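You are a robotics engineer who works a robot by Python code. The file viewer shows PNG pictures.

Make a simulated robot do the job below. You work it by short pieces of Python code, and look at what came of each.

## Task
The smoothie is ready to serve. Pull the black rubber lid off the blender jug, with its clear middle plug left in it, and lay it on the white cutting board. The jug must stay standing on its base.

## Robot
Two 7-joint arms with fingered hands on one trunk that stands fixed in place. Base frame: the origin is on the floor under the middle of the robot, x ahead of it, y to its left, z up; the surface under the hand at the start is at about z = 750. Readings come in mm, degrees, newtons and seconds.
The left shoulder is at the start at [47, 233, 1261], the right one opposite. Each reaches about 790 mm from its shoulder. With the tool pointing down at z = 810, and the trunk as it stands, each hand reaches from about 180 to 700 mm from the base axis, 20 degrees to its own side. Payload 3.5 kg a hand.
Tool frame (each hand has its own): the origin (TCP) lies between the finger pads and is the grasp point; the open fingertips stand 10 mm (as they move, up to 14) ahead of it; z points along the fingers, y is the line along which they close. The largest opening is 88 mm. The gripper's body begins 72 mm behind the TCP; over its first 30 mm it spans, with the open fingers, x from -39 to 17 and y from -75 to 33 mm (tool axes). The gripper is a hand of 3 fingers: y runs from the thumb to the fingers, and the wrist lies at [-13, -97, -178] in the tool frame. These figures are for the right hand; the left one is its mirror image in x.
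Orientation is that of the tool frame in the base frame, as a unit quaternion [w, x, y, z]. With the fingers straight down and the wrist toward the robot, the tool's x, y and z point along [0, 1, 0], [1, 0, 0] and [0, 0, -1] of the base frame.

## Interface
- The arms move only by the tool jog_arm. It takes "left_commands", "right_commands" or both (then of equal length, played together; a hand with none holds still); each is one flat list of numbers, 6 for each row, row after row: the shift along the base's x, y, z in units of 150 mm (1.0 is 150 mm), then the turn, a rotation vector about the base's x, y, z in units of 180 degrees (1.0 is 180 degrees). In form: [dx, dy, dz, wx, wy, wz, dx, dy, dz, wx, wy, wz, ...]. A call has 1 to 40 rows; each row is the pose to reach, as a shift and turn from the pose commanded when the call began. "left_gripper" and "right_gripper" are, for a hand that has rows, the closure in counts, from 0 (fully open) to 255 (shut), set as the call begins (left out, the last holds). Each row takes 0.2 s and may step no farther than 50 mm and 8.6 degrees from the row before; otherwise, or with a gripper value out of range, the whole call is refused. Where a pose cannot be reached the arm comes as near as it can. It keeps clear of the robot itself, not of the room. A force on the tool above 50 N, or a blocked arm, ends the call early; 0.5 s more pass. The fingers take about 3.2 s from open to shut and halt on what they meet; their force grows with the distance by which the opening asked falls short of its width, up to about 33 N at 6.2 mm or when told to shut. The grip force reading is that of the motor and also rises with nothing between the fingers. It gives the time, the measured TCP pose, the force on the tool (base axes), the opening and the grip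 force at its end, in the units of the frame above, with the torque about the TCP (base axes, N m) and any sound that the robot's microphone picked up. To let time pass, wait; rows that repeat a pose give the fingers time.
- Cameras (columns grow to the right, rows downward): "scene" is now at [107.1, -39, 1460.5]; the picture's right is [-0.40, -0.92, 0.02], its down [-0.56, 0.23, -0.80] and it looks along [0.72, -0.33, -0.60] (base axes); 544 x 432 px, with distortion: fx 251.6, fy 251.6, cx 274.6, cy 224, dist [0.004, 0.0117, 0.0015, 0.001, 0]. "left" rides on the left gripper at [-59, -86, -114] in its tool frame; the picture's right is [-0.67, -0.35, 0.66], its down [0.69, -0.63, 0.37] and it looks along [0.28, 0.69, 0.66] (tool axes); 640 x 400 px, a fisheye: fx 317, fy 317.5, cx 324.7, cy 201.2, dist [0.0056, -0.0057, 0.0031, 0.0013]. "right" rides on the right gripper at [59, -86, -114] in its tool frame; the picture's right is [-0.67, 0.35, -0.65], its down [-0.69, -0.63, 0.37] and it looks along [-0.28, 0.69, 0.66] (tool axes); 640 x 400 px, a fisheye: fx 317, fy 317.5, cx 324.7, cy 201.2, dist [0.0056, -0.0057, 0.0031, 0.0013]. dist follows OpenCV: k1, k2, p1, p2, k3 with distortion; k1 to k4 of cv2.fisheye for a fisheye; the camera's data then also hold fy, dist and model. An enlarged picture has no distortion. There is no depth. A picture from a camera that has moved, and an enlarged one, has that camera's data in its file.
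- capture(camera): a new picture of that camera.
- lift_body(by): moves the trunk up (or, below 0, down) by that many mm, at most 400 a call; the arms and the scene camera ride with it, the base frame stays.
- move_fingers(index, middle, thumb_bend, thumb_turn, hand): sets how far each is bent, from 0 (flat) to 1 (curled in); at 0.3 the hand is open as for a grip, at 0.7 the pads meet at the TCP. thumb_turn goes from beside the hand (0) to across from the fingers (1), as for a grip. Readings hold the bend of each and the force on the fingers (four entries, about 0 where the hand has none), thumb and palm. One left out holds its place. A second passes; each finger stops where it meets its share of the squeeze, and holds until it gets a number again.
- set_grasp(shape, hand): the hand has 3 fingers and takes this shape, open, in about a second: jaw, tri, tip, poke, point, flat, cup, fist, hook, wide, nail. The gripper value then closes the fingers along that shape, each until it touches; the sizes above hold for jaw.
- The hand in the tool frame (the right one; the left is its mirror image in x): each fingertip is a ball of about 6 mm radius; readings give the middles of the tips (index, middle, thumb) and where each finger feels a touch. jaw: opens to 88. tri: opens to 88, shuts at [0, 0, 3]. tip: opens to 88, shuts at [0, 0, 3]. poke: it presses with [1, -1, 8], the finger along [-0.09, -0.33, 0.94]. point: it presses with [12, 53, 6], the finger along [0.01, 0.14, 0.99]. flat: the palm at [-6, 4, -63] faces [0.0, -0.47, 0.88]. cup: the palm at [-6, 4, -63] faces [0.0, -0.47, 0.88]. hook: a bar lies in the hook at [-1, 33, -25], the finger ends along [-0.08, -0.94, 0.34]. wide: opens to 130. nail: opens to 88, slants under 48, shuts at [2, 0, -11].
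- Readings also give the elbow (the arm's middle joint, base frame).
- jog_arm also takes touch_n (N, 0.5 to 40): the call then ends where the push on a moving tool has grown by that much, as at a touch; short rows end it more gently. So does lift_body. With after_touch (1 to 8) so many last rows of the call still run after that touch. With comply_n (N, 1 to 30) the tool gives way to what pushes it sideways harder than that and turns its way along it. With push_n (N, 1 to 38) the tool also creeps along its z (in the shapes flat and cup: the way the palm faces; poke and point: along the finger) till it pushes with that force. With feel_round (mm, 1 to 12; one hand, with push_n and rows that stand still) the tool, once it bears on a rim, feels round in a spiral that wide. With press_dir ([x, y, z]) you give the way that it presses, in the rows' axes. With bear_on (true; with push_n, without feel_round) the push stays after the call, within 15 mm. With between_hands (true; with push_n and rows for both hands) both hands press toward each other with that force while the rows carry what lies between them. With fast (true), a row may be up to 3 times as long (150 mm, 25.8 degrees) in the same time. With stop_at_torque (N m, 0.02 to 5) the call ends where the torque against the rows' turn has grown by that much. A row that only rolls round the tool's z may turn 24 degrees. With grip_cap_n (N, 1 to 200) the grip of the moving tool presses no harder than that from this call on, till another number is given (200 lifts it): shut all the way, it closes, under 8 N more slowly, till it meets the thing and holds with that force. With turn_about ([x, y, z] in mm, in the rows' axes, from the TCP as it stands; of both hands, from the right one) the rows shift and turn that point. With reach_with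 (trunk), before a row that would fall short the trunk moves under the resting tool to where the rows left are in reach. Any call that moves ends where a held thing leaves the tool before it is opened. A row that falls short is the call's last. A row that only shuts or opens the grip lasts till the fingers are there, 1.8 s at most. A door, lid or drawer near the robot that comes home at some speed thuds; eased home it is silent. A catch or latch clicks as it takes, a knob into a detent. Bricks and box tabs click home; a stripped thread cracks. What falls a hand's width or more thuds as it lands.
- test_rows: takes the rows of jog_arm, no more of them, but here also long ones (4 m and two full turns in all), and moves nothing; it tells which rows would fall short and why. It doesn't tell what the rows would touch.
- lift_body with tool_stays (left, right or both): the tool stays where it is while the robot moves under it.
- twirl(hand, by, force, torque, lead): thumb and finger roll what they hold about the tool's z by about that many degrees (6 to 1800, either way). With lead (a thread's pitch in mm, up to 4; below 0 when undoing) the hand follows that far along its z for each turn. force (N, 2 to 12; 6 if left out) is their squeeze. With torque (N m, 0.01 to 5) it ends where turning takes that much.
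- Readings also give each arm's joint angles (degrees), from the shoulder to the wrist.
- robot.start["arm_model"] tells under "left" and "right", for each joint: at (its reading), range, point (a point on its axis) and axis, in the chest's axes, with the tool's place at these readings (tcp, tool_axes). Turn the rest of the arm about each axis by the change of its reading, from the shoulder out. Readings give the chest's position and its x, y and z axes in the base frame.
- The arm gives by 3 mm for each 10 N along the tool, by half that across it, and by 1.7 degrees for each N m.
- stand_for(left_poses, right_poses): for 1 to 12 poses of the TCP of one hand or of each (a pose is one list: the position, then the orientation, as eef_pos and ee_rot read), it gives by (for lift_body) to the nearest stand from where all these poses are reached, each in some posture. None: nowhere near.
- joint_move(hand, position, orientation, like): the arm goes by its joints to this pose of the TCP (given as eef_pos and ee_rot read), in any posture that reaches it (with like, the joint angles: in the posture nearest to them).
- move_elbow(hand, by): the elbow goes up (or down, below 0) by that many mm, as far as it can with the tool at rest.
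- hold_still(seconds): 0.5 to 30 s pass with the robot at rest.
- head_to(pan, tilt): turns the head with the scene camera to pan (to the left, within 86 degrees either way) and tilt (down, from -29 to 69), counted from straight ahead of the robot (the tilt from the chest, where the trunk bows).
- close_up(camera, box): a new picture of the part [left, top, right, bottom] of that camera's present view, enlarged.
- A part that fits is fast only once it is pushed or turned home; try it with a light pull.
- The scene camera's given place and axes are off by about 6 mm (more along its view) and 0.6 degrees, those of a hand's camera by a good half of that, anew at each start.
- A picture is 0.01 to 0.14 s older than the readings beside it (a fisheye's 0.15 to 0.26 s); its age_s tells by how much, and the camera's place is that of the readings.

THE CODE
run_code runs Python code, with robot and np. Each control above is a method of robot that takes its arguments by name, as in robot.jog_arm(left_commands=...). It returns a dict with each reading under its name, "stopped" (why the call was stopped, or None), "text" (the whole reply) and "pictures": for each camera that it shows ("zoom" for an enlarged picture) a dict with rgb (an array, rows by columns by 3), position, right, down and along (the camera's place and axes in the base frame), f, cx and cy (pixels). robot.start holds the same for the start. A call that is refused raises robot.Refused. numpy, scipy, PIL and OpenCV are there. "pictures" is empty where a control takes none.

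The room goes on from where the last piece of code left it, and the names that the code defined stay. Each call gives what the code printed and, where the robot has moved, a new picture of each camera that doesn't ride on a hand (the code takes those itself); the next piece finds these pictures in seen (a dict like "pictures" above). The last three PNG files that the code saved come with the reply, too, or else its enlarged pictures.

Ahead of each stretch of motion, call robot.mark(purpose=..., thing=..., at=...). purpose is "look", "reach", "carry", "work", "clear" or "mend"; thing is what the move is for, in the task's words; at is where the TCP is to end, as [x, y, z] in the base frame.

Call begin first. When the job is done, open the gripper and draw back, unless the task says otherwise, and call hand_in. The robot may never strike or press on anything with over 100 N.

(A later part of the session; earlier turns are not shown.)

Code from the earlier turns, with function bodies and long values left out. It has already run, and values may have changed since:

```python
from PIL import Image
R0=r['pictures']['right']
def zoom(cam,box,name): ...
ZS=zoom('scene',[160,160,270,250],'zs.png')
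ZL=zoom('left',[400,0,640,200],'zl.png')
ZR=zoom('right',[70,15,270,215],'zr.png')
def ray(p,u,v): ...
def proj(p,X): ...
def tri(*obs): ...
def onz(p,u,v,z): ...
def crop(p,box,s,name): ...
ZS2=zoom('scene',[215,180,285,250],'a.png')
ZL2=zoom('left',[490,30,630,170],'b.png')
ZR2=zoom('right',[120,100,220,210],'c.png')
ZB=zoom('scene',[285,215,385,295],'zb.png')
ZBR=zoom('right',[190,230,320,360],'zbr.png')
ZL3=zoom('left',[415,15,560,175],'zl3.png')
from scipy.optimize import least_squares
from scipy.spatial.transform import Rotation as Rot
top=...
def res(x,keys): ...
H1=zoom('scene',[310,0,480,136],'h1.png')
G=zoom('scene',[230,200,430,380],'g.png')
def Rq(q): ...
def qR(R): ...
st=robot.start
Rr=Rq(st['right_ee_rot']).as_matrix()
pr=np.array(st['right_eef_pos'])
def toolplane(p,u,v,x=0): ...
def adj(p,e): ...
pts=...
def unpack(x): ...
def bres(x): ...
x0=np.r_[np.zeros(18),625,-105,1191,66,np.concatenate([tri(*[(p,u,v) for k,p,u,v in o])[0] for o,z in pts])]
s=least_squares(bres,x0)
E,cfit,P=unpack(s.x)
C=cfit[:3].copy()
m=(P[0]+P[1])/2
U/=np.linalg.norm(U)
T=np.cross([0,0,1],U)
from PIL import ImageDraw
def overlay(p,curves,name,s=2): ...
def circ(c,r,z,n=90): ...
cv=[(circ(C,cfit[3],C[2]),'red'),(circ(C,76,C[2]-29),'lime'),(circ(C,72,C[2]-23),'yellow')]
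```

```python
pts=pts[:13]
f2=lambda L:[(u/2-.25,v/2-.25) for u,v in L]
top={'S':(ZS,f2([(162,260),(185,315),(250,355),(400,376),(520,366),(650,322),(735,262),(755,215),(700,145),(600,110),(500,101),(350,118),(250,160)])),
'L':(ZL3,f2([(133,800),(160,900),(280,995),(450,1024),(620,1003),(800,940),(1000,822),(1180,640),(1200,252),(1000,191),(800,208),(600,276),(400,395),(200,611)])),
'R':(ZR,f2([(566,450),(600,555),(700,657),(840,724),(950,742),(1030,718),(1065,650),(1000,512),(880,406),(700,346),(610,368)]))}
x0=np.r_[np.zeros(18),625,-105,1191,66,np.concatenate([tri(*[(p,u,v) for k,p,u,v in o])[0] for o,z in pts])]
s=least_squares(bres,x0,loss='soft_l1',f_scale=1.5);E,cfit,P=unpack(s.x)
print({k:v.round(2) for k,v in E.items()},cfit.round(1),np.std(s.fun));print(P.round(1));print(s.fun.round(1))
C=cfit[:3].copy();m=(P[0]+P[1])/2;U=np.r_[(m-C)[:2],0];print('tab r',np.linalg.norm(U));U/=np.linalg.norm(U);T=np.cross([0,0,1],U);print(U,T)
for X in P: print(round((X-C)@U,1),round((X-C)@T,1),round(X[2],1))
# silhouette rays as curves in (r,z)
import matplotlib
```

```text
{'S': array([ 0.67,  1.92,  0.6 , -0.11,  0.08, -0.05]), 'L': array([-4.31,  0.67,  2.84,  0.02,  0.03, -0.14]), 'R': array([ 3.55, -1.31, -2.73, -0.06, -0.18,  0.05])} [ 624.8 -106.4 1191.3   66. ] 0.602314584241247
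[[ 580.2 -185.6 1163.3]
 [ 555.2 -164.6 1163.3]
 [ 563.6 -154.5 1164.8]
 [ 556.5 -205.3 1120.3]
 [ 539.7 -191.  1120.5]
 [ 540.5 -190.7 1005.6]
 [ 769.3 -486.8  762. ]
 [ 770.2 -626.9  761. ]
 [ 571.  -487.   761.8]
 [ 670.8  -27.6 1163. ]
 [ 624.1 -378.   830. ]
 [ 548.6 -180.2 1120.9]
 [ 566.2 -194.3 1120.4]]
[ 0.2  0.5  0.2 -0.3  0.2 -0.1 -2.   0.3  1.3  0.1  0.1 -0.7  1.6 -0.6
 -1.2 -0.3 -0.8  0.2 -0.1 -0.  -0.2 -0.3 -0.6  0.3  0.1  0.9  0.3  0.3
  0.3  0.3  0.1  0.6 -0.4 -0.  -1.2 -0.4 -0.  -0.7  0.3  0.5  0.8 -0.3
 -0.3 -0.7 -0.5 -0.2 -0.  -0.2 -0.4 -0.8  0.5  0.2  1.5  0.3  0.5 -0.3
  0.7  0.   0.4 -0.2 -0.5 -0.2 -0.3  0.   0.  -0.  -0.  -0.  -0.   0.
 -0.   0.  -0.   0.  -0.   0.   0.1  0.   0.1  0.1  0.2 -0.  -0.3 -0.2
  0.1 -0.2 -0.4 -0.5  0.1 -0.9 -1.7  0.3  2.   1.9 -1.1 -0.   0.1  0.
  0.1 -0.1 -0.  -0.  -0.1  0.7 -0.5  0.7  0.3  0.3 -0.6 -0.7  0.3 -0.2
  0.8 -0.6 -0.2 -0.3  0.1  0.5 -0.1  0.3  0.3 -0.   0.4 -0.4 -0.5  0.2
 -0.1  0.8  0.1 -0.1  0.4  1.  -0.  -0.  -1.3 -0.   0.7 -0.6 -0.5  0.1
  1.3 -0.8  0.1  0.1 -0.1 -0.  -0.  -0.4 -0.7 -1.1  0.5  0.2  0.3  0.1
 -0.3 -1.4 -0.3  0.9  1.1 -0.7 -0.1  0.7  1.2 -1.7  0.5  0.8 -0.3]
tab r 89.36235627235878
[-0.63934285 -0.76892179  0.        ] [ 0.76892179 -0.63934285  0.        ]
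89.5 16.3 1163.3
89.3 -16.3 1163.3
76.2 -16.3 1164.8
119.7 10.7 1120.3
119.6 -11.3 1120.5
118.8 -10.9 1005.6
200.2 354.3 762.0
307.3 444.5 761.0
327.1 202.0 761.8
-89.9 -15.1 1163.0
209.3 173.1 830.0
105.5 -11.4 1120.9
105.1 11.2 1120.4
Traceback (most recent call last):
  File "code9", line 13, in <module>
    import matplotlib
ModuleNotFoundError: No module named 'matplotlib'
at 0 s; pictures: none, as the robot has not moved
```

```python
def rz(p,u,v,zs):
    o,d=ray(p,u,v);return [round(float(np.linalg.norm((o+d*(z-o[2])/d[2]-C)[:2])),1) for z in zs]
aS=adj(ZS,E['S']);aL=adj(ZL3,E['L']);aR=adj(ZR,E['R'])
zs=[1190,1185,1180,1175,1170,1165,1160,1155,1150,1145,1140]
print(zs)
for n,p,u,v in [('bead bottom S',aS,440,543),('bead left S',aS,131,385),('bead right S',aS,813,325),('bead diag',aS,200,483),('wall left',aS,147,285),('wall right',aS,776,240),('crease S',aS,430,487),('skirt S',aS,450,565),('bead bottom L',aL,560,1213),('bead R',aR,640,742),('bead left R',aR,491,510),('crease L',aL,540,1149),('jug left',aS,180,480),('jug right',aS,798,450)]:
    print(n,rz(p,u/2,v/2,zs))
a2=adj(ZS2,E['S'])
print('tab corner',proj(a2,[P[1]+[0,0,dz] for dz in (0,-2,-3,-4,-5)]).round(1))
crop(ZS2,(150,80,290,190),6,'t.png')

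def toolR(z,y):
    z=np.array(z,float);z/=np.linalg.norm(z);y=np.array(y,float);y-=z*(y@z);y/=np.linalg.norm(y)
    return Rot.from_matrix(np.c_[np.cross(y,z),y,z])
Zu=np.array([0,0,1.])
def gR(az,p,sup):
    a=np.array([np.cos(np.radians(az)),np.sin(np.radians(az)),0]);p=np.radians(p)
    z=a*np.cos(p)-Zu*np.sin(p);y=a*np.sin(p)+Zu*np.cos(p)
    return toolR(z,-y if sup else y),a
AZ=np.degrees(np.arctan2(-U[1],-U[0]));print(AZ)
BC=np.array([670.5,-557,762.])
for sup in (0,1):
    R,a=gR(AZ,22,sup);pos=np.r_[(C-a*69)[:2],1175]
    print('sup',sup,'grasp',robot.stand_for(right_poses=[list(pos)+qR(R)])['text'])
    for az in (-40,-20,0,20,40):
        R,a=gR(az,22,sup);pos=BC-a*69+[0,0,32]
        print(' place',az,robot.stand_for(right_poses=[list(pos)+qR(R)])['text'])
HB=np.r_[(C+U*112.3)[:2],1062]
RL=toolR(T,-U)
print(HB,robot.stand_for(left_poses=[list(HB)+qR(RL)])['text'])
```

```text
[1190, 1185, 1180, 1175, 1170, 1165, 1160, 1155, 1150, 1145, 1140]
bead bottom S [125.8, 118.5, 111.3, 104.1, 96.9, 89.7, 82.5, 75.4, 68.3, 61.2, 54.2]
bead left S [88.1, 84.4, 81.4, 79.4, 78.2, 78.1, 78.9, 80.6, 83.3, 86.8, 90.9]
bead right S [93.4, 89.0, 85.4, 82.4, 80.3, 79.0, 78.7, 79.3, 80.8, 83.2, 86.4]
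bead diag [109.1, 103.0, 97.3, 91.8, 86.7, 82.1, 78.0, 74.6, 71.9, 70.0, 68.9]
wall left [69.6, 70.2, 72.1, 75.2, 79.3, 84.3, 90.0, 96.3, 103.1, 110.3, 117.9]
wall right [72.2, 71.3, 71.6, 73.0, 75.6, 79.2, 83.7, 89.0, 94.9, 101.2, 108.1]
crease S [106.2, 98.7, 91.1, 83.6, 76.1, 68.6, 61.2, 53.9, 46.7, 39.7, 32.9]
skirt S [133.3, 126.2, 119.1, 112.0, 104.9, 97.8, 90.7, 83.6, 76.6, 69.6, 62.6]
bead bottom L [94.5, 91.9, 89.3, 86.7, 84.2, 81.6, 79.1, 76.6, 74.2, 71.7, 69.3]
bead R [99.6, 95.9, 92.2, 88.5, 84.8, 81.2, 77.5, 74.0, 70.4, 66.9, 63.4]
bead left R [84.6, 82.8, 81.3, 80.0, 79.0, 78.3, 77.9, 77.7, 77.9, 78.4, 79.2]
crease L [85.0, 82.2, 79.4, 76.7, 74.0, 71.3, 68.7, 66.1, 63.5, 61.0, 58.5]
jug left [109.4, 103.6, 98.1, 92.9, 88.1, 83.9, 80.2, 77.2, 74.9, 73.5, 72.9]
jug right [124.3, 118.2, 112.2, 106.5, 101.1, 95.9, 91.2, 86.8, 82.9, 79.6, 76.9]
tab corner [[222.4 151.6]
 [222.7 156.5]
 [222.9 158.9]
 [223.  161.2]
 [223.2 163.6]]
50.2571653094472
sup 0 grasp by: 0.0
 place -40 by: -200.0
 place -20 by: -200.0
 place 0 by: -300.0
 place 20 by: -300.0
 place 40 by: None
sup 1 grasp by: 0.0
 place -40 by: -200.0
 place -20 by: -200.0
 place 0 by: -200.0
 place 20 by: -300.0
 place 40 by: -300.0
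[ 553.04489656 -192.71046128 1062.        ] by: -200.0
at 0 s; pictures: scene, t.png
```

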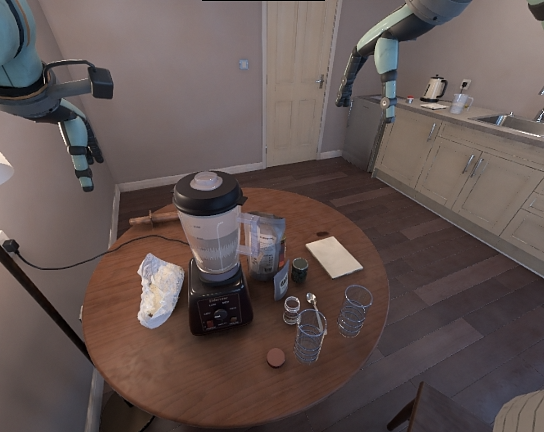

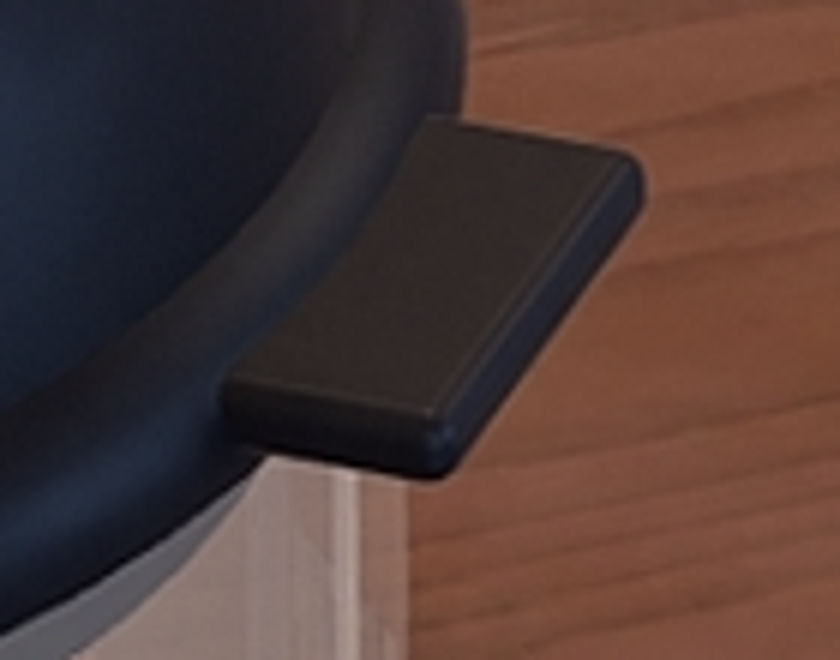

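```python
AM=robot.start['arm_model']
def fk(side,q):
    m=AM[side];Rm=np.eye(3);t=np.zeros(3);ps=[]
    for i in range(7):
        p=np.array(m['point'][i]);ax=np.array(m['axis'][i]);ax=ax/np.linalg.norm(ax)
        ps.append(Rm@p+t)
        Ri=Rot.from_rotvec(ax*np.radians(q[i]-m['at'][i])).as_matrix()
        t=t+Rm@(p-Ri@p);Rm=Rm@Ri
    return Rm@np.array(m['tcp'])+t,Rm@np.array(m['tool_axes']).T,np.array(ps)
def chest(s): return np.array(s['chest position']),np.array(s['chest axes']).T
def fkb(side,q,ch):
    p,Rm,ps=fk(side,q);return ch[0]+ch[1]@p,ch[1]@Rm,ch[0]+ps@ch[1].T
def ik(side,pos,R,q0,ch,w=0.02):
    rg=np.array(AM[side]['range']);q0=np.clip(q0,rg[:,0]+1.1,rg[:,1]-1.1)
    def f(q):
        p,Rm,_=fkb(side,q,ch)
        return np.r_[p-pos,np.degrees((Rot.from_matrix(Rm)*R.inv()).as_rotvec())*3,w*(q-q0)]
    s=least_squares(f,q0,bounds=(rg[:,0]+1,rg[:,1]-1),max_nfev=40)
    return s.x,np.linalg.norm(s.fun[:6])
ch0=chest(st)
print(fkb('right',st['right_joint angles'],ch0)[0],fkb('left',st['left_joint angles'],ch0)[0])
def lR(daz,p,flip):
    Rz=Rot.from_euler('z',daz,degrees=True);t=Rz.apply(T);u=Rz.apply(U);p=np.radians(p)
    return toolR(t*np.cos(p)-Zu*np.sin(p),u if flip else -u)
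Rg,a=gR(AZ,24,1);Pg=np.r_[(C+U*82)[:2],1154]
for flip in (0,1):
  for daz in (-15,0,15):
    for p in (0,20,35):
        R=lR(daz,p,flip)
        print(flip,daz,p,robot.stand_for(left_poses=[list(HB)+qR(R)])['text'],'| both',robot.stand_for(left_poses=[list(HB)+qR(R)],right_poses=[list(Pg)+qR(Rg)])['text'])
```

```text
[ 407.77377598 -311.84624845 1377.45544254] [ 533.00783141   66.42960029 1289.00704414]
0 -15 0 by: -100.0 | both by: -100.0
0 -15 20 by: -100.0 | both by: -100.0
0 -15 35 by: -100.0 | both by: -100.0
0 0 0 by: -200.0 | both by: -200.0
0 0 20 by: -200.0 | both by: -200.0
0 0 35 by: -200.0 | both by: -200.0
0 15 0 by: -200.0 | both by: -200.0
0 15 20 by: -100.0 | both by: -100.0
0 15 35 by: None | both by: None
1 -15 0 by: -200.0 | both by: -200.0
1 -15 20 by: -200.0 | both by: -200.0
1 -15 35 by: -200.0 | both by: -200.0
1 0 0 by: -100.0 | both by: -100.0
1 0 20 by: -200.0 | both by: -200.0
1 0 35 by: -200.0 | both by: -200.0
1 15 0 by: -100.0 | both by: -100.0
1 15 20 by: -100.0 | both by: -100.0
1 15 35 by: -200.0 | both by: -200.0
at 0 s; pictures: scene
```

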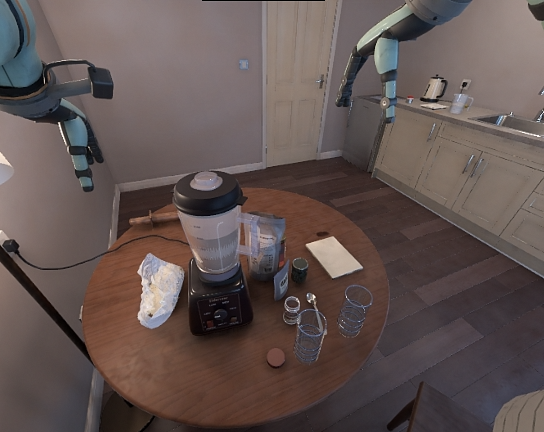

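```python
rng=np.random.default_rng(0)
def sols(side,pos,R,ch,n=14):
    rg=np.array(AM[side]['range']);out=[]
    for i in range(n):
        q0=np.array(st[side+'_joint angles']) if i==0 else np.r_[40,30,0,80,rng.uniform(-150,150,3)]
        q,e=ik(side,pos,R,q0,ch)
        if e<3:
            ps=fkb(side,q,ch)[2];print('  ',q.round(0),'elbow',ps[3].round(0),'wrist',ps[5].round(0));out.append(q)
    return out
print('right sup');_=sols('right',Pg,Rg,ch0)
print('left normal');_=sols('left',HB,lR(0,20,0),ch0,8)
print('left flip');_=sols('left',HB,lR(0,20,1),ch0,8)
```

```text
right sup
   [ 121.   64. -123.   94.  145.  -46.  171.] elbow [ 252. -395. 1413.] wrist [ 484. -256. 1315.]
   [  60.   46.  -23.   93.  112. -115. -148.] elbow [ 285. -401. 1168.] wrist [ 484. -256. 1315.]
   [ 56.  24.   1.  93. 163. 154. -84.] elbow [ 298. -315. 1104.] wrist [ 484. -256. 1315.]
   [ 56.  20.   5.  93. 150. 163. -95.] elbow [ 299. -299. 1099.] wrist [ 484. -256. 1315.]
   [ 121.   64. -123.   94.  145.  -46.  171.] elbow [ 252. -395. 1413.] wrist [ 484. -256. 1315.]
   [  64.   54.  -34.   93. -131.  103.  -37.] elbow [ 279. -422. 1202.] wrist [ 484. -256. 1315.]
   [  63.   52.  -31.   93.  113. -106. -151.] elbow [ 280. -417. 1192.] wrist [ 484. -256. 1315.]
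   [  70.   59.  -44.   93. -120.   94.  -32.] elbow [ 274. -433. 1232.] wrist [ 484. -256. 1315.]
   [  91.  -22.   78.   94.   22. -157.  162.] elbow [ 295.  -71. 1202.] wrist [ 484. -256. 1315.]
   [ 56.  24.   1.  93. 163. 154. -84.] elbow [ 298. -315. 1104.] wrist [ 484. -256. 1315.]
   [  63.   51.  -31.   93.  113. -107. -151.] elbow [ 281. -416. 1190.] wrist [ 484. -256. 1315.]
   [ 56.  24.   1.  93. 163. 154. -84.] elbow [ 298. -315. 1104.] wrist [ 484. -256. 1315.]
left normal
   [ 54. -16. -46.  66. -14. -86. 171.] elbow [ 238.   98. 1062.] wrist [ 359. -157. 1111.]
   [  67.   -8.  -63.   66.   10.  -96. -171.] elbow [ 283.  119. 1106.] wrist [ 359. -158. 1111.]
   [ 48. -22. -37.  65. -25. -79. 162.] elbow [ 212.   82. 1050.] wrist [ 359. -157. 1111.]
   [ 54. -16. -46.  66. -14. -86. 171.] elbow [ 238.   98. 1062.] wrist [ 359. -158. 1111.]
   [ 48. -22. -37.  65. -25. -79. 162.] elbow [ 212.   82. 1050.] wrist [ 359. -157. 1111.]
   [  69.   -7.  -66.   66.   14.  -97. -168.] elbow [ 290.  121. 1115.] wrist [ 359. -158. 1111.]
   [  76.   -4.  -75.   67.   24.  -99. -159.] elbow [ 304.  122. 1145.] wrist [ 359. -158. 1111.]
left flip
   [ 89.  19. -92.  66.  11.  16.  -7.] elbow [ 347.  217. 1226.] wrist [ 490.  -14. 1135.]
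   [  52.  -22.    5.   65.   70.  -79. -114.] elbow [ 234.   94. 1062.] wrist [ 490.  -14. 1135.]
   [  57.   -0.  -30.   65.   90.  -54. -109.] elbow [ 284.  177. 1075.] wrist [ 490.  -14. 1135.]
   [  52.  -13.  -10.   65. -139.   69.   31.] elbow [ 254.  131. 1059.] wrist [ 490.  -14. 1135.]
   [  59.    4.  -37.   65. -110.   48.   45.] elbow [ 295.  191. 1086.] wrist [ 490.  -14. 1135.]
   [  58.    1.  -33.   65. -115.   51.   44.] elbow [ 288.  183. 1079.] wrist [ 490.  -14. 1135.]
   [ 69.  13. -58.  66. -82.  31.  48.] elbow [ 323.  220. 1134.] wrist [ 490.  -14. 1135.]
at 0 s; pictures: none, as the robot has not moved
```

```python
from scipy.spatial.transform import Slerp
from scipy.interpolate import CubicSpline
cur=dict(st)
CMD={s:(np.array(st[s+'_eef_pos'],float),Rq(st[s+'_ee_rot'])) for s in('left','right')}
def rows(side,poses):
    p0,R0_=CMD[side];o=[]
    for p,R in poses: o+=list((np.array(p)-p0)/150)+list((R*R0_.inv()).as_rotvec()/np.pi)
    return [float(v) for v in o]
def ease(n,k=0.6):
    t=np.arange(1,n+1)/n;return (1-k)*t+k*(3*t*t-2*t**3)
def bez(P,s):
    P=[np.array(p,float) for p in P]
    while len(P)>1:P=[(1-s)*a+s*b for a,b in zip(P[:-1],P[1:])]
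    return P[0]
def rbez(Rs,s):
    while len(Rs)>1: Rs=[Rot.from_rotvec((b*a.inv()).as_rotvec()*s)*a for a,b in zip(Rs[:-1],Rs[1:])]
    return Rs[0]
def path(Ps,Rs,n,k=0.6): return [(bez(Ps,s),rbez(list(Rs),s)) for s in ease(n,k)]
for flip in (0,1):
  for p in (0,20):
    R=lR(0,p,flip);z=R.as_matrix()[:,2]
    pl=path([CMD['left'][0],HB-z*200,HB],[CMD['left'][1],R,R],20)
    print(flip,p,robot.test_rows(left_commands=rows('left',pl))['text'],'\n')
prr=path([CMD['right'][0],Pg+U*120,Pg],[CMD['right'][1],Rg],30)
print(np.degrees((Rg*CMD['right'][1].inv()).as_rotvec()))
print(robot.test_rows(right_commands=rows('right',prr))['text'])
```

```text
0 0 left hand would fall short: row 15, 16, 17, 18, 19, 20 (row 15: the arm would meet the robot's body; short by 3.0 mm and 1.0 degrees; another posture of the arm reaches the last pose; with reach_with the robot looks for a place from which the rows are in reach)
left fingertips at the last pose, as now bent (base frame): [[585.0, -155.0, 1068.0], [586.0, -155.0, 1054.0], [521.0, -231.0, 1063.0]] 

0 20 left hand would fall short: row 20 (row 20: the arm would meet the robot's body; short by 8.0 mm and 0.0 degrees; another posture of the arm reaches the last pose; with reach_with the robot looks for a place from which the rows are in reach)
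left fingertips at the last pose, as now bent (base frame): [[586.0, -156.0, 1067.0], [584.0, -153.0, 1053.0], [521.0, -231.0, 1062.0]] 

1 0 every row is in reach
left fingertips at the last pose, as now bent (base frame): [[522.0, -231.0, 1058.0], [522.0, -232.0, 1072.0], [585.0, -154.0, 1063.0]] 

1 20 every row is in reach
left fingertips at the last pose, as now bent (base frame): [[521.0, -229.0, 1057.0], [524.0, -234.0, 1070.0], [585.0, -154.0, 1062.0]] 

[  72.82004536   34.37862209 -112.48936224]
every row is in reach
right fingertips at the last pose, as now bent (base frame): [[564.0, -185.0, 1111.0], [553.0, -176.0, 1110.0], [585.0, -151.0, 1202.0]]
at 0 s; pictures: scene
```

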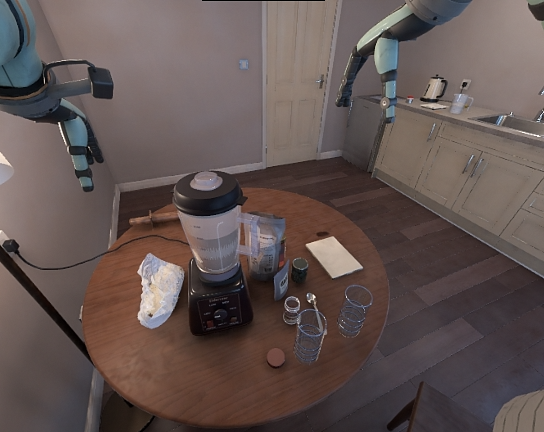

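```python
def sim(side,poses,q,ch,every=3):
    for i,(p,R) in enumerate(poses):
        c=ch(i) if callable(ch) else ch
        q,e=ik(side,p,R,q,c,w=0.05)
        if i%every==every-1 or i==len(poses)-1:
            ps=fkb(side,q,c)[2];print(i,q.round(0),round(e,1),'elb',ps[3].round(0),'wr',ps[5].round(0))
    return q
q1=sim('right',prr,np.array(st['right_joint angles']),ch0,4)
for az in (-20,10):
    print('az',az)
    Rp,a=gR(az,24,1);Pp=BC-a*82+[0,0,9]
    pc=path([Pg,Pg+[0,0,80],Pp+[0,0,420],Pp+[0,0,300]],[Rg,Rp],12)
    q2=sim('right',pc,q1,ch0,4)
    pd=path([Pp+[0,0,300],Pp],[Rp,Rp],6,0)
    q3=sim('right',pd,q2,lambda i:(ch0[0]+np.array([60,0,-250])*(i+1)/6,Rot.from_euler('y',10*(i+1)/6,degrees=True).as_matrix()@ch0[1]),3)
    print(robot.test_rows(right_commands=rows('right',prr[1::2]+pc))['text'])
R=lR(0,15,1);z=R.as_matrix()[:,2]
pl=path([CMD['left'][0],HB-z*200,HB],[CMD['left'][1],R,R],20)
ql=sim('left',pl,np.array(st['left_joint angles']),ch0,4)
```

```text
3 [  94.   88.  -45.  106.  135. -120.   95.] 0.0 elb [ 168. -492. 1361.] wr [ 336. -321. 1520.]
7 [  90.   87.  -49.  107.  131. -114.  110.] 0.0 elb [ 178. -492. 1348.] wr [ 366. -315. 1475.]
11 [  86.   83.  -54.  106.  127. -107.  128.] 0.0 elb [ 195. -487. 1333.] wr [ 400. -308. 1426.]
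15 [  84.   79.  -59.  103.  125. -100.  147.] 0.0 elb [ 215. -479. 1317.] wr [ 431. -300. 1382.]
19 [ 82.  74. -62. 100. 124. -92. 165.] 0.0 elb [ 234. -467. 1303.] wr [ 455. -289. 1349.]
23 [102.  73. -93.  97. 129. -68. 171.] 0.1 elb [ 241. -444. 1356.] wr [ 471. -275. 1327.]
27 [ 118.   66. -118.   94.  141.  -50.  171.] 0.0 elb [ 249. -407. 1403.] wr [ 481. -261. 1317.]
29 [ 121.   64. -123.   94.  145.  -45.  171.] 0.0 elb [ 252. -395. 1413.] wr [ 484. -256. 1315.]
az -20
3 [ 138.   63. -146.   94.  160.  -40.  171.] 10.9 elb [ 217. -383. 1463.] wr [ 470. -305. 1352.]
7 [ 124.   77. -146.   76.  159.  -43.  171.] 32.5 elb [ 200. -453. 1402.] wr [ 469. -485. 1306.]
11 [ 108.   75. -146.   71.  163.  -27.  171.] 44.5 elb [ 223. -459. 1357.] wr [ 463. -526. 1213.]
2 [ 113.   81. -146.   76.  160.  -25.  171.] 46.1 elb [ 238. -472. 1224.] wr [ 470. -532. 1065.]
5 [ 117.   87. -146.   82.  154.  -20.  171.] 48.1 elb [ 248. -487. 1089.] wr [ 470. -535.  914.]
right hand would fall short: row 19, 20, 21, 22, 23, 24 (row 19: joint 3, 7 at its end (1 is at the shoulder); short by 19.0 mm and 4.0 degrees; another posture of the arm reaches the last pose; with reach_with the robot looks for a place from which the rows are in reach)
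right fingertips at the last pose, as now bent (base frame): [[574.0, -526.0, 1028.0], [579.0, -513.0, 1027.0], [612.0, -535.0, 1119.0]]
az 10
3 [ 133.   69. -138.   93.  153.  -47.  171.] 0.0 elb [ 214. -408. 1444.] wr [ 472. -318. 1354.]
7 [ 118.   81. -138.   69.  161.  -56.  157.] 0.0 elb [ 194. -466. 1385.] wr [ 467. -524. 1315.]
11 [  96.   79. -127.   56.  163.  -50.  154.] 0.0 elb [ 215. -476. 1325.] wr [ 466. -580. 1232.]
2 [ 102.   86. -128.   66.  157.  -43.  153.] 0.0 elb [ 220. -492. 1200.] wr [ 466. -580. 1082.]
5 [ 106.   92. -129.   74.  152.  -38.  153.] 0.0 elb [ 227. -503. 1070.] wr [ 466. -580.  932.]
every row is in reach
right fingertips at the last pose, as now bent (base frame): [[572.0, -578.0, 1028.0], [570.0, -564.0, 1027.0], [610.0, -566.0, 1119.0]]
3 [  90.   45.  -54.  113.   81. -101.   80.] 0.0 elb [ 325.  346. 1293.] wr [ 361.   73. 1376.]
7 [ 76.  46. -62. 124.  39. -63.  42.] 0.0 elb [ 315.  369. 1222.] wr [ 332.   84. 1256.]
11 [ 76.  41. -76. 110.  13. -22.  12.] 0.0 elb [ 323.  346. 1206.] wr [ 380.   66. 1176.]
15 [ 80.  29. -82.  87.   1.   2.   0.] 0.0 elb [ 339.  283. 1200.] wr [ 444.   23. 1137.]
19 [ 81.  19. -83.  67.  -3.  15.  -4.] 0.0 elb [ 341.  228. 1191.] wr [ 485.  -10. 1120.]
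at 0 s; pictures: scene
```

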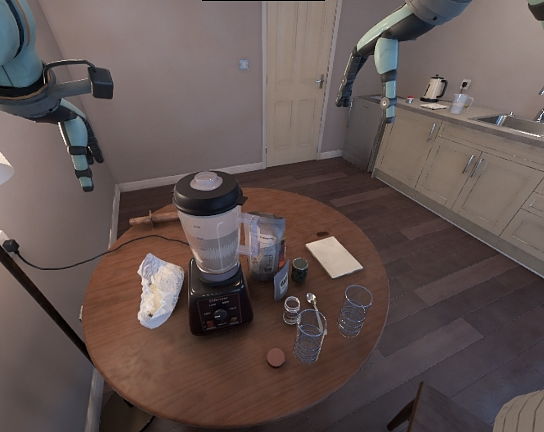

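```python
for q1 in ([121,64,-123,94,145,-45,171],[60,46,-23,93,112,-115,-148],[64,54,-34,93,-131,103,-37]):
  for az in (20,):
    print('branch',q1,'az',az)
    Rp,a=gR(az,24,1);Pp=BC-a*82+[0,0,9]
    q2=sim('right',path([Pg,Pg+[0,0,50]],[Rg,Rg],2),np.array(q1,float),ch0,4)
    pc=path([Pg+[0,0,50],Pg+[0,-150,50],Pp+[0,0,400],Pp+[0,0,300]],[Rg,Rp],12)
    q2=sim('right',pc,q2,ch0,3)
    pd=path([Pp+[0,0,300],Pp],[Rp,Rp],6,0)
    q3=sim('right',pd,q2,lambda i:(ch0[0]+np.array([60,0,-250])*(i+1)/6,Rot.from_euler('y',10*(i+1)/6,degrees=True).as_matrix()@ch0[1]),3)
print(robot.test_rows(right_commands=rows('right',prr[1::2]+path([Pg,Pg+[0,0,50]],[Rg,Rg],2)+pc))['text'])
for az in (10,15,20,25,30):
    Rp,a=gR(az,24,1);Pp=BC-a*82+[0,0,9];print(az,robot.stand_for(right_poses=[list(Pp)+qR(Rp)])['text'])
```

```text
branch [121, 64, -123, 94, 145, -45, 171] az 20
1 [ 127.   64. -124.   91.  152.  -53.  171.] 0.0 elb [ 240. -390. 1434.] wr [ 484. -256. 1365.]
2 [ 126.   74. -127.   89.  152.  -56.  167.] 0.0 elb [ 211. -432. 1420.] wr [ 478. -344. 1361.]
5 [ 116.   82. -127.   72.  159.  -64.  154.] 0.0 elb [ 192. -469. 1382.] wr [ 475. -494. 1336.]
8 [  90.   79. -107.   45.  163.  -73.  147.] 0.1 elb [ 217. -478. 1314.] wr [ 475. -600. 1283.]
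11 [  81.   75. -102.   39.  163.  -68.  145.] 0.0 elb [ 226. -477. 1281.] wr [ 473. -615. 1232.]
2 [  83.   85. -102.   53.  159.  -59.  144.] 0.0 elb [ 224. -498. 1161.] wr [ 473. -615. 1082.]
5 [  84.   92. -101.   63.  156.  -52.  142.] 0.0 elb [ 227. -510. 1036.] wr [ 473. -615.  932.]
branch [60, 46, -23, 93, 112, -115, -148] az 20
1 [  67.   49.  -25.   90.  119. -119. -145.] 0.0 elb [ 295. -401. 1204.] wr [ 484. -256. 1365.]
2 [  60.   57.  -18.   88.  121. -120. -150.] 0.0 elb [ 260. -443. 1202.] wr [ 478. -344. 1361.]
5 [  52.   64.   -8.   71.  117. -119. -168.] 0.0 elb [ 223. -475. 1198.] wr [ 475. -494. 1336.]
8 [  52.   51.   21.   57.   90. -131. -171.] 28.9 elb [ 246. -445. 1161.] wr [ 465. -574. 1294.]
11 [  44.   58.    5.   58.   90. -108. -171.] 39.3 elb [ 213. -470. 1154.] wr [ 466. -573. 1245.]
2 [  41.   56.   16.   64.   90. -114. -171.] 33.8 elb [ 226. -470.  998.] wr [ 472. -582. 1097.]
5 [  39.   53.   25.   69.   90. -120. -171.] 30.5 elb [ 239. -466.  841.] wr [ 476. -589.  949.]
branch [64, 54, -34, 93, -131, 103, -37] az 20
1 [  71.   55.  -35.   91. -129.  108.  -39.] 0.0 elb [ 287. -418. 1233.] wr [ 484. -256. 1365.]
2 [  65.   65.  -30.   89. -126.  107.  -44.] 0.0 elb [ 248. -460. 1234.] wr [ 478. -344. 1361.]
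5 [  57.   73.  -26.   71. -121.  103.  -60.] 0.0 elb [ 205. -493. 1237.] wr [ 475. -494. 1336.]
8 [  58.   71.  -28.   44. -121.   98.  -74.] 0.0 elb [ 217. -485. 1231.] wr [ 475. -600. 1283.]
11 [  55.   67.  -26.   39. -121.   90.  -71.] 0.0 elb [ 221. -479. 1209.] wr [ 474. -615. 1232.]
2 [  45.   72.  -19.   52. -117.   87.  -65.] 0.0 elb [ 210. -502. 1062.] wr [ 474. -615. 1082.]
5 [  36.   76.  -11.   61. -113.   82.  -61.] 0.0 elb [ 204. -516.  923.] wr [ 474. -615.  932.]
every row is in reach
right fingertips at the last pose, as now bent (base frame): [[577.0, -594.0, 1028.0], [573.0, -581.0, 1027.0], [612.0, -576.0, 1119.0]]
10 by: -300.0
15 by: -300.0
20 by: -300.0
25 by: -300.0
30 by: -300.0
at 0 s; pictures: scene
```

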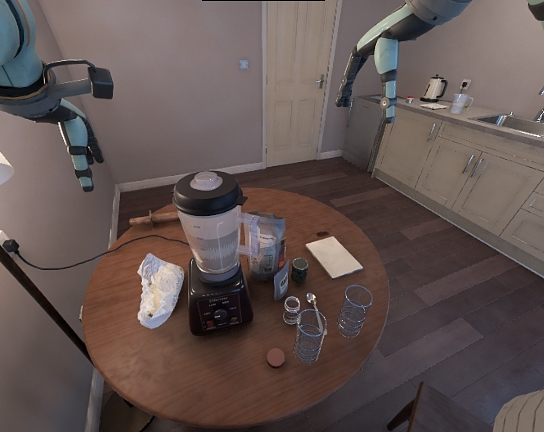

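```python
def spheres(side):
    S=[([5,50,2],8),([-9,50,2],8),([0,-50,1],8),([0,0,3],8),([0,-45,-20],11),([5,-38,-47],13),([8,-24,-86],18),([0,22,-69],20),([0,40,-34],15),([-10,-20,-100],28),([-13,-65,-135],48),([-13,-97,-178],50),([59,-86,-114],28)]
    return [(np.array(p,float)*([-1,1,1] if side=='left' else [1,1,1]),r) for p,r in S]
def djug(X):
    r=np.linalg.norm((X-C)[:2]);d=[]
    for R_,z0,z1 in[(80,1155,1192),(32,1190,1212),(75,1110,1155),(68,1060,1110),(62,960,1060),(130,750,960)]:
        d.append(np.hypot(max(r-R_,0),max(z0-X[2],X[2]-z1,0)))
    return min(d)
def clear(side,poses): return [round(min(djug(p+R.apply(s))-r for s,r in spheres(side))) for p,R in poses]
HB=np.r_[(C+U*112.3)[:2],1058]
RLg=lR(0,15,1);zl=RLg.as_matrix()[:,2]
N=22
pl=path([CMD['left'][0],HB-zl*190+U*20,HB-zl*45],[CMD['left'][1],RLg],N)
prr=path([CMD['right'][0],Pg+U*130+[0,0,20],Pg+U*45+[0,0,-2]],[CMD['right'][1],Rg],N)
print(clear('left',pl));print(clear('right',prr))
print(robot.test_rows(left_commands=rows('left',pl),right_commands=rows('right',prr))['text'])
for ps,s_ in((pl,'left'),(prr,'right')):
    L=[CMD[s_]]+ps;print(max(np.degrees((b[1]*a[1].inv()).magnitude()) for a,b in zip(L[:-1],L[1:])))
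```

```text
[113, 101, 88, 74, 60, 48, 40, 36, 36, 40, 47, 54, 63, 71, 67, 59, 46, 33, 22, 12, 5, -1]
[238, 228, 217, 204, 191, 178, 166, 155, 145, 137, 124, 113, 98, 83, 70, 58, 48, 39, 32, 26, 22, 18]
every row is in reach
left fingertips at the last pose, as now bent (base frame): [[488.0, -202.0, 1065.0], [490.0, -206.0, 1078.0], [551.0, -126.0, 1070.0]]
right fingertips at the last pose, as now bent (base frame): [[535.0, -219.0, 1109.0], [524.0, -210.0, 1108.0], [556.0, -186.0, 1200.0]]
8.297860693278384
8.159163001526771
at 0 s; pictures: scene
```

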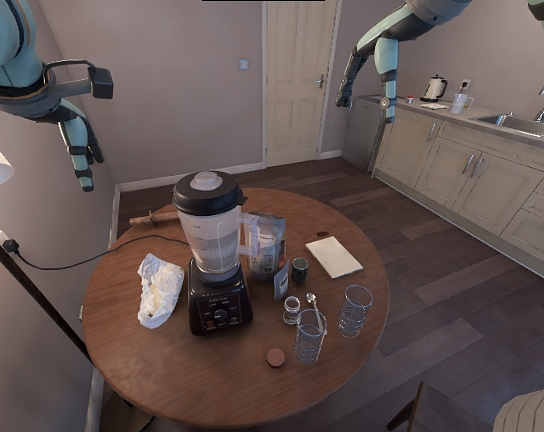

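```python
def show(r,sides=('left','right')):
    global cur
    cur.update({k:v for k,v in r.items() if k not in('pictures',)})
    print('t',r['time'],'stopped',r['stopped'])
    for s in sides:
        print(' ',s,*[f"{k}={r[s+'_'+k]}" for k in('eef_pos','wrist_force','ft_torque','width','grip_force','bend','finger forces','fingertips','joint angles') if s+'_'+k in r])
    for line in r['text'].split('\n'):
        if not any(line.startswith(k+':') for k in st): print('  >',line)
def go(left=None,right=None,**kw):
    a={}
    if left: a['left_commands']=rows('left',left)
    if right: a['right_commands']=rows('right',right)
    r=robot.jog_arm(**a,**kw)
    for s,p in(('left',left),('right',right)):
        if p:
            m=(np.array(r[s+'_eef_pos'],float),Rq(r[s+'_ee_rot']))
            print(s,'err',(m[0]-p[-1][0]).round(1),np.degrees((m[1]*p[-1][1].inv()).as_rotvec()).round(1))
            CMD[s]=m if r['stopped'] else p[-1]
    show(r);return r
robot.mark(purpose='reach',thing='black rubber lid (right hand) and jug handle (left hand)',at=[float(v) for v in prr[-1][0]])
r=robot.move_fingers(index=0.68,middle=0.68,thumb_bend=0.27,hand='right');show(r,['right'])
r=go(left=pl,right=prr,left_gripper=140)
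print(r['chest position'],r['chest axes'],r['right_elbow'])
L1=robot.capture(camera='left')['pictures']['left'];R1=robot.capture(camera='right')['pictures']['right']
Image.fromarray(L1['rgb']).save('l1.png');Image.fromarray(R1['rgb']).save('r1.png')
```

```text
t 2.0 stopped None
  right eef_pos=[410.4, -312.1, 1375.9] wrist_force=[0.8, -0.3, 0.1] ft_torque=[-0.02, 0.0, 0.01] width=45.8 grip_force=0.0 bend=[0.68, 0.68, 0.3, 0.97] finger forces=[0.0, 0.0, 0.0, 0.1, 0.1, 0.1] fingertips=[[5.2, 8.2, 2.4], [-9.0, 7.6, 2.6], [-0.2, -52.5, 0.6]] joint angles=[98.8, 88.4, -42.8, 104.0, 140.4, -126.5, 86.7]
  > left_mean force: [0.09, -0.1, -0.33]
  > right_mean force: [-0.11, 0.01, -0.01]
left err [-1.4  1.5  0.7] [-0.1  0.1 -0.3]
right err [-0.7  1.6  2.8] [0.1 0.4 0.5]
t 7.4 stopped None
  left eef_pos=[518.2, -163.4, 1070.3] wrist_force=[0.6, -0.2, -0.8] ft_torque=[0.0, 0.0, 0.01] width=39.7 grip_force=0.0 bend=[0.52, 0.52, 0.51, 1.0] finger forces=[0.0, 0.1, 0.1, 0.1, 0.0, 0.0] fingertips=[[-4.4, 25.5, 3.4], [9.5, 26.0, 2.9], [-0.2, -26.6, 2.6]] joint angles=[77.5, 27.8, -79.3, 84.9, -29.0, 6.0, 23.2]
  right eef_pos=[542.9, -202.4, 1154.8] wrist_force=[-1.2, -0.4, 0.4] ft_torque=[0.0, 0.01, 0.01] width=45.9 grip_force=0.1 bend=[0.68, 0.68, 0.34, 0.97] finger forces=[0.0, 0.0, 0.0, 0.0, 0.0, 0.0] fingertips=[[5.2, 8.2, 2.4], [-9.0, 7.6, 2.6], [-0.2, -52.3, 0.3]] joint angles=[122.5, 73.1, -123.4, 102.0, 140.9, -46.9, 172.3]
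  > left joints allow a turn about the tool's z of: [70.0, -80.0]
  > right joints allow a turn about the tool's z of: [20.0, -20.0]
[-11.2, -1.7, 1240.1] [[0.9984, 0.0001, -0.056], [0.0, 1.0, 0.0009], [0.056, -0.0009, 0.9984]] [221.5, -429.4, 1408.4]
at 7 s; pictures: scene, l1.png, r1.png
```

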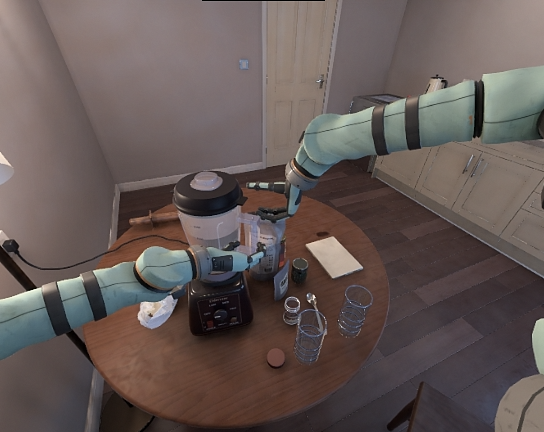

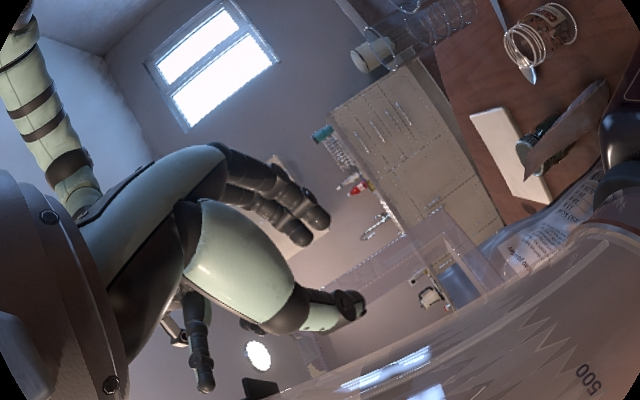

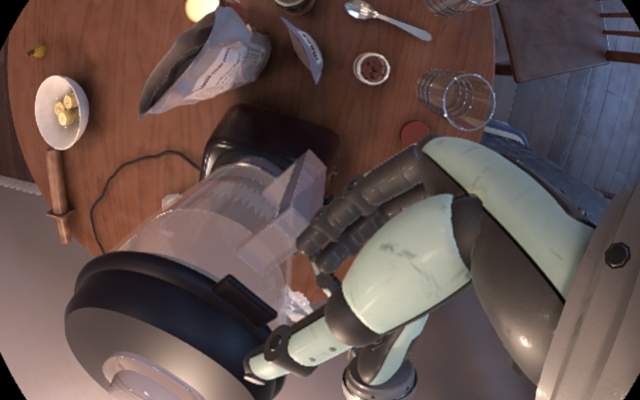

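```python
def pose(side,r=None):
    r=r or cur;return np.array(r[side+'_eef_pos'],float),Rq(r[side+'_ee_rot'])
def tips(side,r=None):
    r=r or cur;p,R=pose(side,r);return p+R.apply(np.array(r[side+'_fingertips']))
def W(r,t,z): return np.r_[(C+U*r+T*t)[:2],z]
def loc(X): X=np.atleast_2d(X);return np.c_[(X-C)@U,(X-C)@T,X[:,2]].round(1)
def seg(pl,n=12): return np.concatenate([np.linspace(a,b,n) for a,b in zip(pl[:-1],pl[1:])])
def model(dz=0):
    z=C[2]-1191.3
    cv=[(circ(C,66,C[2]),'red'),(seg([W(76,-16.3,1164+z),W(89.5,-16.3,1164+z),W(89.5,16.3,1164+z),W(76,16.3,1164+z)]),'lime')]
    for t in(-11,11): cv.append((seg([W(73,t,1120.5+z),W(119.5,t,1120.5+z),W(119.5,t,1005.6+z),W(62,t,1005.6+z)]),'yellow'))
    cv+=[(tips('left'),'cyan'),(tips('right'),'cyan')]
    return cv
A1=zoom('scene',[215,170,305,275],'x.png');B1=zoom('right',[170,130,370,370],'x.png');D1=zoom('left',[170,170,500,400],'x.png')
overlay(adj(A1,E['S']),model(),'o1.png');overlay(B1,model(),'o2.png');overlay(D1,model(),'o3.png')
print(loc(tips('left')),loc(tips('right')))
cur1=dict(cur)
```

```text
x.png 4.15 times; it has an f, cx and cy of its own {'position': [107.7, -38.9, 1460.7], 'right': [-0.4021, -0.9153, 0.0217], 'down': [-0.56, 0.2272, -0.7967], 'along': [0.7243, -0.3325, -0.604], 'f': 1043.2, 'cx': 332.5, 'cy': 223.9, 'age_s': 0.102} (435, 544, 3)
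x.png 2.26 times; it has an f, cx and cy of its own {'position': [544.5, -293.0, 1279.5], 'right': [-0.9881, -0.1471, -0.0464], 'down': [-0.1527, 0.8904, 0.4287], 'along': [-0.0218, 0.4307, -0.9022], 'f': 715.2, 'cx': 475.1, 'cy': 177.5, 'age_s': 0.169} (640, 640, 3)
x.png 1.49 times; it has an f, cx and cy of its own {'position': [477.6, -18.6, 1042.9], 'right': [0.5773, -0.0283, -0.816], 'down': [0.8103, 0.1435, 0.5681], 'along': [0.101, -0.9893, 0.1058], 'f': 473.5, 'cx': 294.8, 'cy': 150.6, 'age_s': 0.186} (640, 640, 3)
[[ 137.6  -43.5 1065.2]
 [ 138.   -40.4 1078.8]
 [  85.5  -42.9 1069.4]] [[ 127.4    3.5 1146.3]
 [ 127.   -10.7 1146.9]
 [ 104.6   -1.6 1202.4]]
at 7 s; pictures: o1.png, o2.png, o3.png
```

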